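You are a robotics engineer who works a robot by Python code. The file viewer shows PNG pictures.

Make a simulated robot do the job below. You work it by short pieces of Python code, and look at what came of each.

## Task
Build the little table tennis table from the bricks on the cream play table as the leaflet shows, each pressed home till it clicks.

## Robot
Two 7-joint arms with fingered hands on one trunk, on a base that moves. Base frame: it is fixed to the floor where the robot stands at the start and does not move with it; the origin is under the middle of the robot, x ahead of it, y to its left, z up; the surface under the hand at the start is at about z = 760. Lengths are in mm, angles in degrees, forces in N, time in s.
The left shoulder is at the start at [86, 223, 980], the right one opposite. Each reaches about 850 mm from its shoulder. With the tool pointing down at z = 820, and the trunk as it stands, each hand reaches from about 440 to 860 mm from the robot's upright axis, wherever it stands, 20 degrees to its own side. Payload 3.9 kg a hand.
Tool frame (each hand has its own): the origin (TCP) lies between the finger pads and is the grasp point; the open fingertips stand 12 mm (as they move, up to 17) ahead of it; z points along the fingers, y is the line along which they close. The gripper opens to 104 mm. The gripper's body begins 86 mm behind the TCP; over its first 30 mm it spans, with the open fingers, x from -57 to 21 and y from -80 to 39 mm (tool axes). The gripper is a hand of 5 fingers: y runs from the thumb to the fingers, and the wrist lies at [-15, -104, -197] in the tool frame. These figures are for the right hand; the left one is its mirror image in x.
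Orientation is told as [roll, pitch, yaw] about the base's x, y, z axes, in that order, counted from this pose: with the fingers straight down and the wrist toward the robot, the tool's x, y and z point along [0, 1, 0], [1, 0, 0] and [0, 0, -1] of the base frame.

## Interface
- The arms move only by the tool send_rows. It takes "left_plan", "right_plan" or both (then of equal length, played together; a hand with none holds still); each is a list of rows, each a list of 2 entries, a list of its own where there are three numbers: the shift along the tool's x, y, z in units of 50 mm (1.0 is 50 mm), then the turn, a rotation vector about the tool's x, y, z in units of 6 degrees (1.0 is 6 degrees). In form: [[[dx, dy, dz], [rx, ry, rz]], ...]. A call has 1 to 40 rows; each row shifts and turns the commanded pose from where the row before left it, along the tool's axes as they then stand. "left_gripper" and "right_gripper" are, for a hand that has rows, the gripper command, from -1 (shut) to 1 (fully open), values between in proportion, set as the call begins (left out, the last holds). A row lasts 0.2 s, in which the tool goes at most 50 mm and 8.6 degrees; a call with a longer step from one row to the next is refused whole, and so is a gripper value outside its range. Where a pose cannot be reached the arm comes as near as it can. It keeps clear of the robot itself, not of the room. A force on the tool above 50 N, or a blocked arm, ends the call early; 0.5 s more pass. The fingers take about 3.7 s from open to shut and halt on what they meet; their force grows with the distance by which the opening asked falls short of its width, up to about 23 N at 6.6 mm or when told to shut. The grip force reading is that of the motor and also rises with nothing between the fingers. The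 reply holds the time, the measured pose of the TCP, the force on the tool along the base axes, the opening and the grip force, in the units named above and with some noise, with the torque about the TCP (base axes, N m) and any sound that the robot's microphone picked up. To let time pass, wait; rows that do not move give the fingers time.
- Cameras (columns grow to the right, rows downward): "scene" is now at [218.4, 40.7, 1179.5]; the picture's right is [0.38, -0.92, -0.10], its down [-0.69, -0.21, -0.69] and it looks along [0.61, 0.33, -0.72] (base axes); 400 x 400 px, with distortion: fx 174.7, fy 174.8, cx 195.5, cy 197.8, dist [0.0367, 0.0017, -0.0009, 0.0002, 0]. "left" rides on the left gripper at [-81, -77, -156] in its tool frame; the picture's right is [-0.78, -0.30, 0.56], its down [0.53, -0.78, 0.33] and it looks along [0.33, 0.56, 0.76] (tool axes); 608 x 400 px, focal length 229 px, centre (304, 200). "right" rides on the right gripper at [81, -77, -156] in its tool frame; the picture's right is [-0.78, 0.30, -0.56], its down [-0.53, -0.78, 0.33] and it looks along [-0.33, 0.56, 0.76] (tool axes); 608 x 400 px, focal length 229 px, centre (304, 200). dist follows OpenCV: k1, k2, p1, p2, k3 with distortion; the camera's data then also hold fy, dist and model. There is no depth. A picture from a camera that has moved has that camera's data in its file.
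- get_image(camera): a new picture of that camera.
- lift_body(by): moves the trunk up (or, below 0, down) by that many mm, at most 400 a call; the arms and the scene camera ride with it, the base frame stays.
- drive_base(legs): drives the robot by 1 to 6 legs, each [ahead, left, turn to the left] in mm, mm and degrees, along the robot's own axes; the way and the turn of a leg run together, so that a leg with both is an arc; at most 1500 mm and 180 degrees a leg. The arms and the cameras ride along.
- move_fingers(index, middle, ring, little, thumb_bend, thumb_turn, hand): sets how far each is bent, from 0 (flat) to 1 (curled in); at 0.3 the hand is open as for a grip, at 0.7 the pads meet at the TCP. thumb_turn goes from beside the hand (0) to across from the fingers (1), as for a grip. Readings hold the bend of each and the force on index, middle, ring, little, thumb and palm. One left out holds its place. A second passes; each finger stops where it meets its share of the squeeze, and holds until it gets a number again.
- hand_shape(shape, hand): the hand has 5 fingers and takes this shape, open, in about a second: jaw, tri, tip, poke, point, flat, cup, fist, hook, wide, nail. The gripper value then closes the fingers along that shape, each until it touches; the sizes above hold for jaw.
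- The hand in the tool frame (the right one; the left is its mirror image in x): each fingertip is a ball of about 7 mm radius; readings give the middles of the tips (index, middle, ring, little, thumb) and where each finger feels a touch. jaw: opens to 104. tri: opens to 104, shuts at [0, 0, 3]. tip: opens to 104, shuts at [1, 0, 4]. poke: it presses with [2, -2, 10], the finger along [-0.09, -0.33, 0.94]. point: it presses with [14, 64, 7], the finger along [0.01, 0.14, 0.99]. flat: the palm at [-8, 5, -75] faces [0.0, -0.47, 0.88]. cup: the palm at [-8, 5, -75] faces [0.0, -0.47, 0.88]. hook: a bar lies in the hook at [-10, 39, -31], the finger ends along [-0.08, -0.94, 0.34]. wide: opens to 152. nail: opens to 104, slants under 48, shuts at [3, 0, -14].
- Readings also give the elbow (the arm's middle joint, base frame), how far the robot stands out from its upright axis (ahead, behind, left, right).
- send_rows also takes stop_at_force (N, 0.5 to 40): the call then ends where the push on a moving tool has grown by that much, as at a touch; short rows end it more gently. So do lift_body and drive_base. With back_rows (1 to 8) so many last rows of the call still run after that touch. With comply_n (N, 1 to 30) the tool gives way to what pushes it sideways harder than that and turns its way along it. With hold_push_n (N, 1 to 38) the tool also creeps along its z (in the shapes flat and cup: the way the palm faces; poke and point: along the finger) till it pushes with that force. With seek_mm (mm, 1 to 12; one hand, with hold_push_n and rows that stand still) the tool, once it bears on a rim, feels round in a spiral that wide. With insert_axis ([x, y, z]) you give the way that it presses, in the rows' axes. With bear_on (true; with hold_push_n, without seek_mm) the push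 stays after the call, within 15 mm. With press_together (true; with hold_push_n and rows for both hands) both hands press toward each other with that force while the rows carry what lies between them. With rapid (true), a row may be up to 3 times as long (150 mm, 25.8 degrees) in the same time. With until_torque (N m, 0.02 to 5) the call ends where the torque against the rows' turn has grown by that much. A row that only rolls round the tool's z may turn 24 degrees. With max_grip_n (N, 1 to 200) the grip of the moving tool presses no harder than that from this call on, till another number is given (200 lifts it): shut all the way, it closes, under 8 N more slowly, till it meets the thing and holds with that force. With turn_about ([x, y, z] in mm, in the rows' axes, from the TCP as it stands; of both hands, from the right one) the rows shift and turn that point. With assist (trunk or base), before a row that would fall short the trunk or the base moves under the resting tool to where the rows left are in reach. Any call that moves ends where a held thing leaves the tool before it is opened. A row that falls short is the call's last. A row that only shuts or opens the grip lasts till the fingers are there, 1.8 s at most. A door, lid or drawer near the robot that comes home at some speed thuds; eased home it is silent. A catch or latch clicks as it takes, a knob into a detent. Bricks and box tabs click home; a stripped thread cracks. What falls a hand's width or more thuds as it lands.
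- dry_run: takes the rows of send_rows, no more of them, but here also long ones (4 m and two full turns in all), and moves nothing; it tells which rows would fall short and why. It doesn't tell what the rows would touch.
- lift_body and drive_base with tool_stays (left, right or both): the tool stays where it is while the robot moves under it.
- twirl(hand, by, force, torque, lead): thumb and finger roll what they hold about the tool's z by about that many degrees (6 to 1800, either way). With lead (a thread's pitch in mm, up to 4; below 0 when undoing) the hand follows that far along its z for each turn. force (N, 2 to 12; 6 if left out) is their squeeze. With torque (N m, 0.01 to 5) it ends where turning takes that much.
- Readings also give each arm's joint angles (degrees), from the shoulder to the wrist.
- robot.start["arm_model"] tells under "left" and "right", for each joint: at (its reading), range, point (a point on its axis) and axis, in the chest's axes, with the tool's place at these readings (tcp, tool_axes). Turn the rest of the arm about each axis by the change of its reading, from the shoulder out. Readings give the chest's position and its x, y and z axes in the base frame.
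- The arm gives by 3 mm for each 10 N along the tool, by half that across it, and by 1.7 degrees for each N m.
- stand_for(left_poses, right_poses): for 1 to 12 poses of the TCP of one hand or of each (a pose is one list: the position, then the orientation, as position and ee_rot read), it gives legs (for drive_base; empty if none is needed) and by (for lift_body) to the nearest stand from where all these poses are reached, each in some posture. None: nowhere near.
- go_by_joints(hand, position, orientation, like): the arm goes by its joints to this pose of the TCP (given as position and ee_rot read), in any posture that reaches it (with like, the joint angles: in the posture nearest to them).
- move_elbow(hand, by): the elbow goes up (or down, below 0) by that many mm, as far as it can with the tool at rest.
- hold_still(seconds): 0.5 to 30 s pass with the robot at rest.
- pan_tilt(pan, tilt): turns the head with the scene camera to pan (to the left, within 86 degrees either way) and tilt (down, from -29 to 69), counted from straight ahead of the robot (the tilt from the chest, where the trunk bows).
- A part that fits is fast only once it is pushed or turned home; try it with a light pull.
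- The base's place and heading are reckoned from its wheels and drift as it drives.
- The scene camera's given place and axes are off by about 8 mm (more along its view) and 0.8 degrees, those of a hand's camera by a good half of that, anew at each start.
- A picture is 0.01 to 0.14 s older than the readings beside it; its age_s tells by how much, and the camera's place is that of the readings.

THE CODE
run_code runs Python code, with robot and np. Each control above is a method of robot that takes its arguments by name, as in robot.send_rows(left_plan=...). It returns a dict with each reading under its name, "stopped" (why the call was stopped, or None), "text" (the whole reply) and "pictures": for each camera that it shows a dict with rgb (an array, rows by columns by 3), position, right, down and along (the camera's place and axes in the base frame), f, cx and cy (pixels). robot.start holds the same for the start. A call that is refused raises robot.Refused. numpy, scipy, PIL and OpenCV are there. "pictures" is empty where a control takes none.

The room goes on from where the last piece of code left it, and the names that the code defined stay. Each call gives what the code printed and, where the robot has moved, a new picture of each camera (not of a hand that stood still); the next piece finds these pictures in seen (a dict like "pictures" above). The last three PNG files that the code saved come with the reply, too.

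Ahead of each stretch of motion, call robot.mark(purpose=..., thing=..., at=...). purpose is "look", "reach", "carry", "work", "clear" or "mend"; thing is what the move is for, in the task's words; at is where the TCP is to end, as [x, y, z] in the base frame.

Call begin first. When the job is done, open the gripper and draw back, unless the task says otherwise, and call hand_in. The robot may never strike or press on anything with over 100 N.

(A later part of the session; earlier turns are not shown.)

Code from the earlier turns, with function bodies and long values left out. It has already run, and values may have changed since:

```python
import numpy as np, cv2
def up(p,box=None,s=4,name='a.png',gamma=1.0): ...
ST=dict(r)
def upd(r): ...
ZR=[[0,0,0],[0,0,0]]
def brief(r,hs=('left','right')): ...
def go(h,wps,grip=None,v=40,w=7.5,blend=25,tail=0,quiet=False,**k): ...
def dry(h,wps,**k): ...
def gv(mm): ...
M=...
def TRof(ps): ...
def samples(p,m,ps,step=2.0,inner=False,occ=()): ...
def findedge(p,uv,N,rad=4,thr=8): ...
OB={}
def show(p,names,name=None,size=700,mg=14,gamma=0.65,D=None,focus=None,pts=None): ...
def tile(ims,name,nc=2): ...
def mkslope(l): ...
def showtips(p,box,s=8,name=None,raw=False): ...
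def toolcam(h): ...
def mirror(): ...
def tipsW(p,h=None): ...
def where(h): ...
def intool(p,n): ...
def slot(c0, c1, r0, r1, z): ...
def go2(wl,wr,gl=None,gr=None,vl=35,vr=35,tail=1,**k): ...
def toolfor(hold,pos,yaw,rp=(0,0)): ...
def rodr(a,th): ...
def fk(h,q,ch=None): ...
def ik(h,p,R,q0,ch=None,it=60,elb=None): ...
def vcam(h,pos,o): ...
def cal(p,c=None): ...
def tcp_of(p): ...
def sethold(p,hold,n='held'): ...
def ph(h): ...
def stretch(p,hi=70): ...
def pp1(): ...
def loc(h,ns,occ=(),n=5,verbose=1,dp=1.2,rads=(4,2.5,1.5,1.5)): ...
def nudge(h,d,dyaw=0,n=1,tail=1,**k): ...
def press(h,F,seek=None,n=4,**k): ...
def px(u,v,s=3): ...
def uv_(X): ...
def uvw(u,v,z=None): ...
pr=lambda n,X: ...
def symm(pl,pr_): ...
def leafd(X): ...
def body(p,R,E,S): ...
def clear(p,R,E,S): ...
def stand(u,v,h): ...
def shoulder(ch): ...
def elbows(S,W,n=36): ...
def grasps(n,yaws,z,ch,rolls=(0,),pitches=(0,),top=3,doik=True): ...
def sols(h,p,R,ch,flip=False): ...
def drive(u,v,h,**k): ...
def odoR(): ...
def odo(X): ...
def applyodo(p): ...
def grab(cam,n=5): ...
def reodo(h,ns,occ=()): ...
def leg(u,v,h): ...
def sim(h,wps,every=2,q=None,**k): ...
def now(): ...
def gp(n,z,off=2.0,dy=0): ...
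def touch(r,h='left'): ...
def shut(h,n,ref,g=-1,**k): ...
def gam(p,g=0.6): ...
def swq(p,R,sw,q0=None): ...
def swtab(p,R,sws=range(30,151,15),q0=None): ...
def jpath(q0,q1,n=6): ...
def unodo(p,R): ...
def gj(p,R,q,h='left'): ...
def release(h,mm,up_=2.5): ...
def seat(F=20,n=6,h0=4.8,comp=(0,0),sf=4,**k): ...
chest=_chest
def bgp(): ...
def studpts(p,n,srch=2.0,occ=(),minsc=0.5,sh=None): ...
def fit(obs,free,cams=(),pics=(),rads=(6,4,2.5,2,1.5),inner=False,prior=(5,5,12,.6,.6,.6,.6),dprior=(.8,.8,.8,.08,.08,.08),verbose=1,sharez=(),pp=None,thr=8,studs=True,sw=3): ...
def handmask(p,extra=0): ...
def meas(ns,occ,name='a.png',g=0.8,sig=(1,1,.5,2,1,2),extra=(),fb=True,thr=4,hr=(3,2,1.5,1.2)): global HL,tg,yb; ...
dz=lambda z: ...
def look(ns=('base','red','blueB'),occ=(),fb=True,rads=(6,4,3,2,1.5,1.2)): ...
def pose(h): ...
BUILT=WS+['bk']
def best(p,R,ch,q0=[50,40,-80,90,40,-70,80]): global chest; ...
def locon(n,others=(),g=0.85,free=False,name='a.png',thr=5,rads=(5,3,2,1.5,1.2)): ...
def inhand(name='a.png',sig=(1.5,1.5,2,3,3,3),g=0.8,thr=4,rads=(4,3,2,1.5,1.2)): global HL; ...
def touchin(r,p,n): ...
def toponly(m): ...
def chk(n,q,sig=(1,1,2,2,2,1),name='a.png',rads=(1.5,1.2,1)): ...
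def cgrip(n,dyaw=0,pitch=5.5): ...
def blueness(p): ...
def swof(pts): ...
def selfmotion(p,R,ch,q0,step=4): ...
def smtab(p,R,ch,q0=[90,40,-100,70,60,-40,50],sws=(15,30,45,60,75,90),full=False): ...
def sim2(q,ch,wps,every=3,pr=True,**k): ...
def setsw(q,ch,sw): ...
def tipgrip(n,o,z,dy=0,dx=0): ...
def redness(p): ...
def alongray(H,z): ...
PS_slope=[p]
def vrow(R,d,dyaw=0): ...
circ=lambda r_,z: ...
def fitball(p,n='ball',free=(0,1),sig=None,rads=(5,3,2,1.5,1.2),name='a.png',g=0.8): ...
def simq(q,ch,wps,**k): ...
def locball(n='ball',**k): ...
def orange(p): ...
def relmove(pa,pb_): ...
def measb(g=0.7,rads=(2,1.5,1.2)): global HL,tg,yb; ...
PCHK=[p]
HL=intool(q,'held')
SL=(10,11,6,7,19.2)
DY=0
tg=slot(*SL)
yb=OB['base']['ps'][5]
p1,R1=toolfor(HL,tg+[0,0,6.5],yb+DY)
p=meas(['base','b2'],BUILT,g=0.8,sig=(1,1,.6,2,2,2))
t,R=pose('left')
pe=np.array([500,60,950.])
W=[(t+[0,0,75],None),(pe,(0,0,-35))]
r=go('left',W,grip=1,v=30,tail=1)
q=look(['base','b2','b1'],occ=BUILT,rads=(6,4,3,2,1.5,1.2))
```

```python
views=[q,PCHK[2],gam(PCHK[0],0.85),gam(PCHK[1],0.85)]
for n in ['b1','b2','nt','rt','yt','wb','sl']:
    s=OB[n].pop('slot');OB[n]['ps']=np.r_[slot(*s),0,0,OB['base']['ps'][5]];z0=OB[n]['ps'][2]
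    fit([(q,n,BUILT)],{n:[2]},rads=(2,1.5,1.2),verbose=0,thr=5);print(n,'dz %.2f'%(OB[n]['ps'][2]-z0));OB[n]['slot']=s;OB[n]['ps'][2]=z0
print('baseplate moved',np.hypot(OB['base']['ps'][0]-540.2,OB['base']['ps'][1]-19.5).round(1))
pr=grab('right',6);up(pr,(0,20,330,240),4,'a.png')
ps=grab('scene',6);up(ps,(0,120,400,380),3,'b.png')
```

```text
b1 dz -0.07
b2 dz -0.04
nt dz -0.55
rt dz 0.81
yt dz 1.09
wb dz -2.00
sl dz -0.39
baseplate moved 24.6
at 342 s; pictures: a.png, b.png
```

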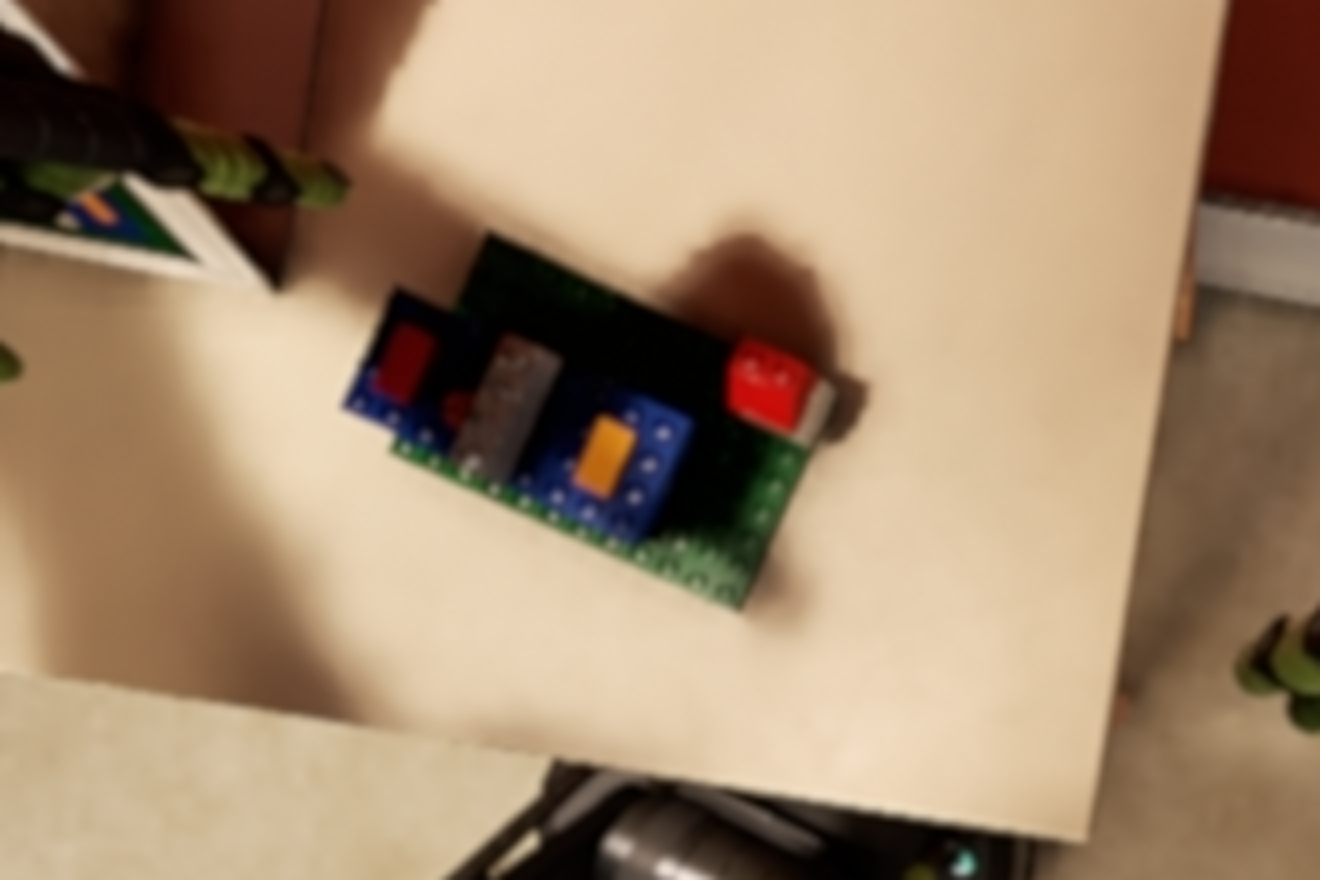

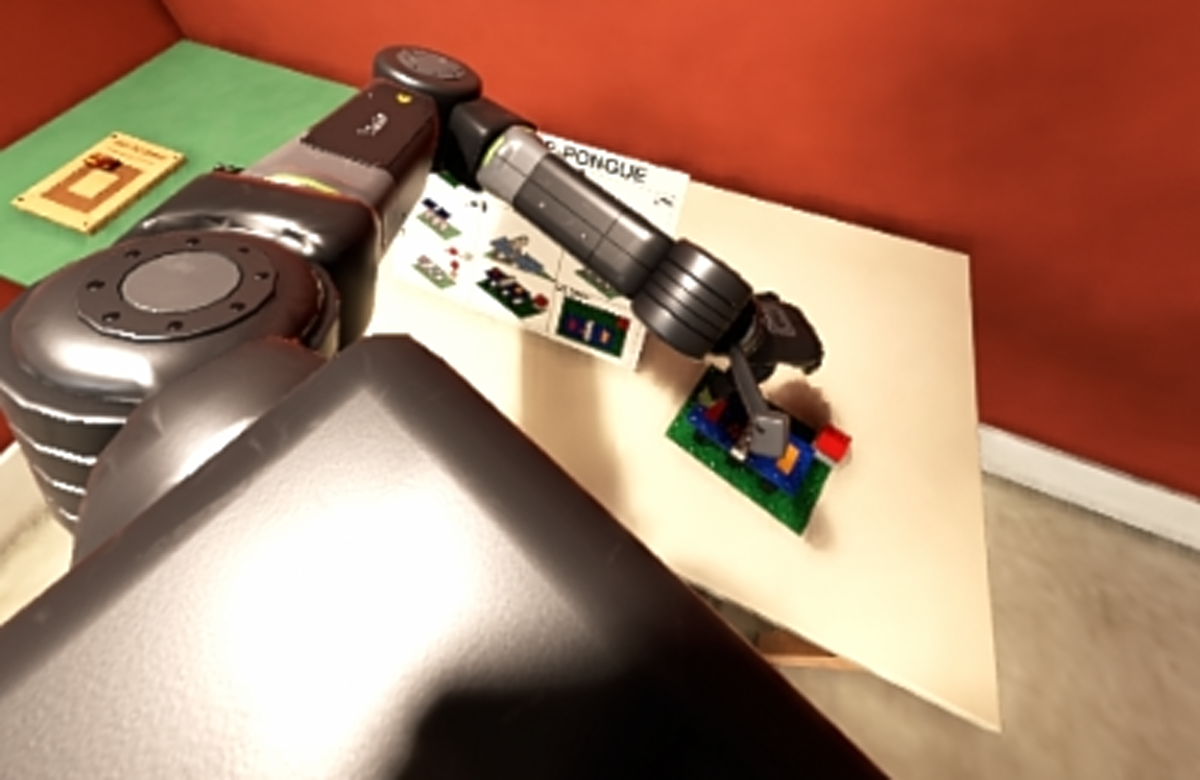

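```python
M['tiletop']=toponly(M['tile']);ims=[]
for n,pl,p_ in [('rt','b1',PCHK[2]),('rt','b1',PS_slope[0]),('yt','b2',PCHK[0]),('yt','b2',PCHK[1]),('yt','b2',PS_slope[1]),('yt','b2',p)]:
    v=dict(p_);v['d']=p_['d'].copy();applyodo(v);v['mask']=handmask(v,4)
    fit([(v,'base',BUILT),(v,pl,BUILT)],{},pics=[v],dprior=(5,5,2,.3,.3,1.5),rads=(8,6,4,3,2,1.5),verbose=0)
    fit([(v,pl,BUILT)],{},pics=[v],dprior=(5,5,2,.3,.3,1.5),rads=(1.5,1.2),verbose=0)
    s=OB[n]['slot'];OB['tmp']=dict(m=M['tiletop'],ps=np.r_[slot(*s),0,0,OB['base']['ps'][5]]);z0=OB['tmp']['ps'][2]
    ims.append(show(v,[n],size=450,gamma=0.8));fit([(v,'tmp')],{'tmp':[2]},rads=(1.5,1.2),verbose=0);print(n,'dz %.2f'%(OB['tmp']['ps'][2]-z0))
tile(ims,'a.png',3)
```

```text
rt dz 0.01
rt dz 0.62
yt dz -0.03
yt dz 0.12
yt dz 0.37
yt dz 0.02
at 342 s; pictures: a.png
```

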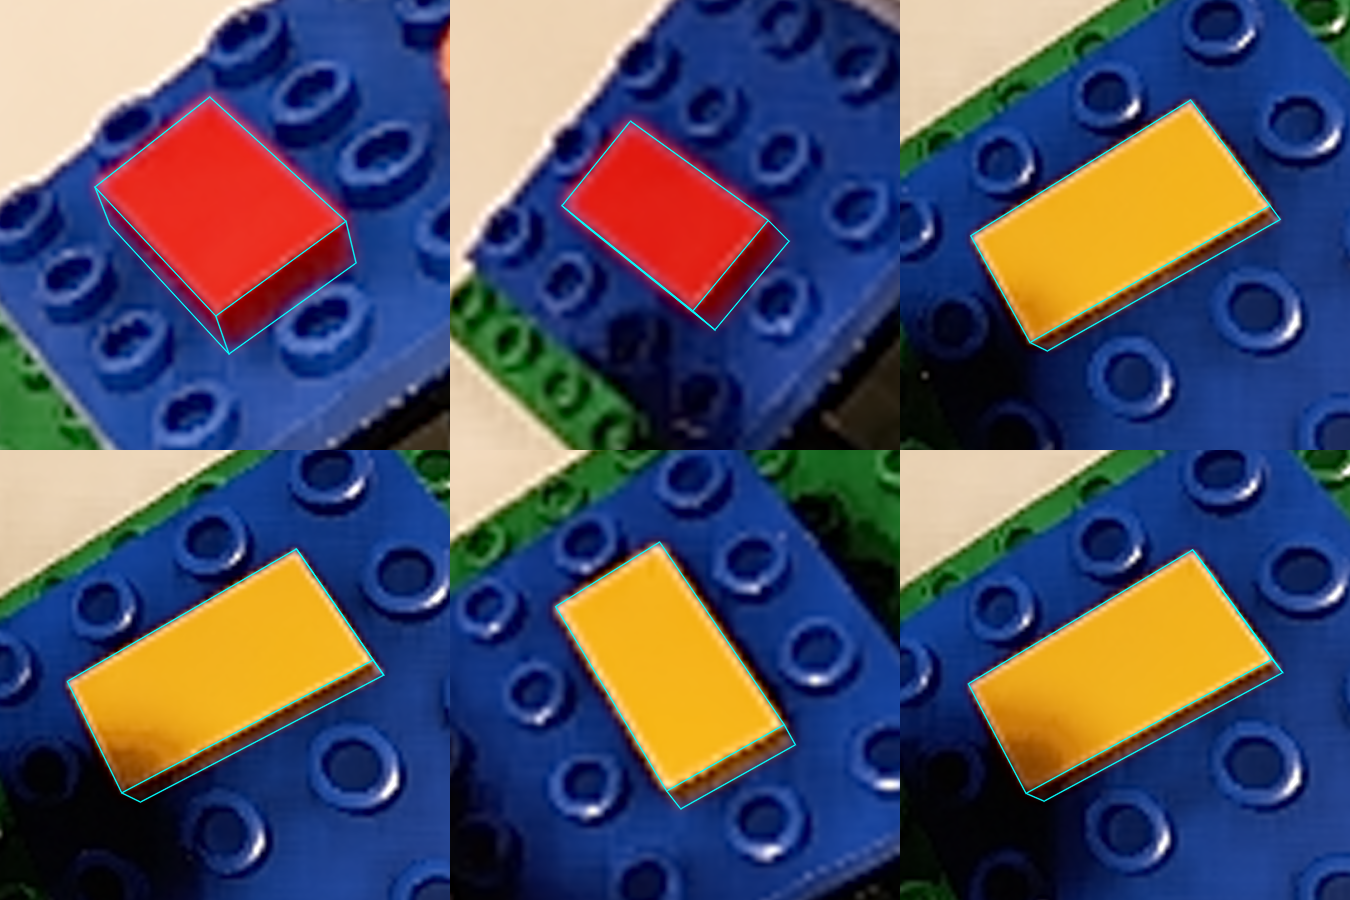

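Request:
hand_in()

```text
Handed in.
```

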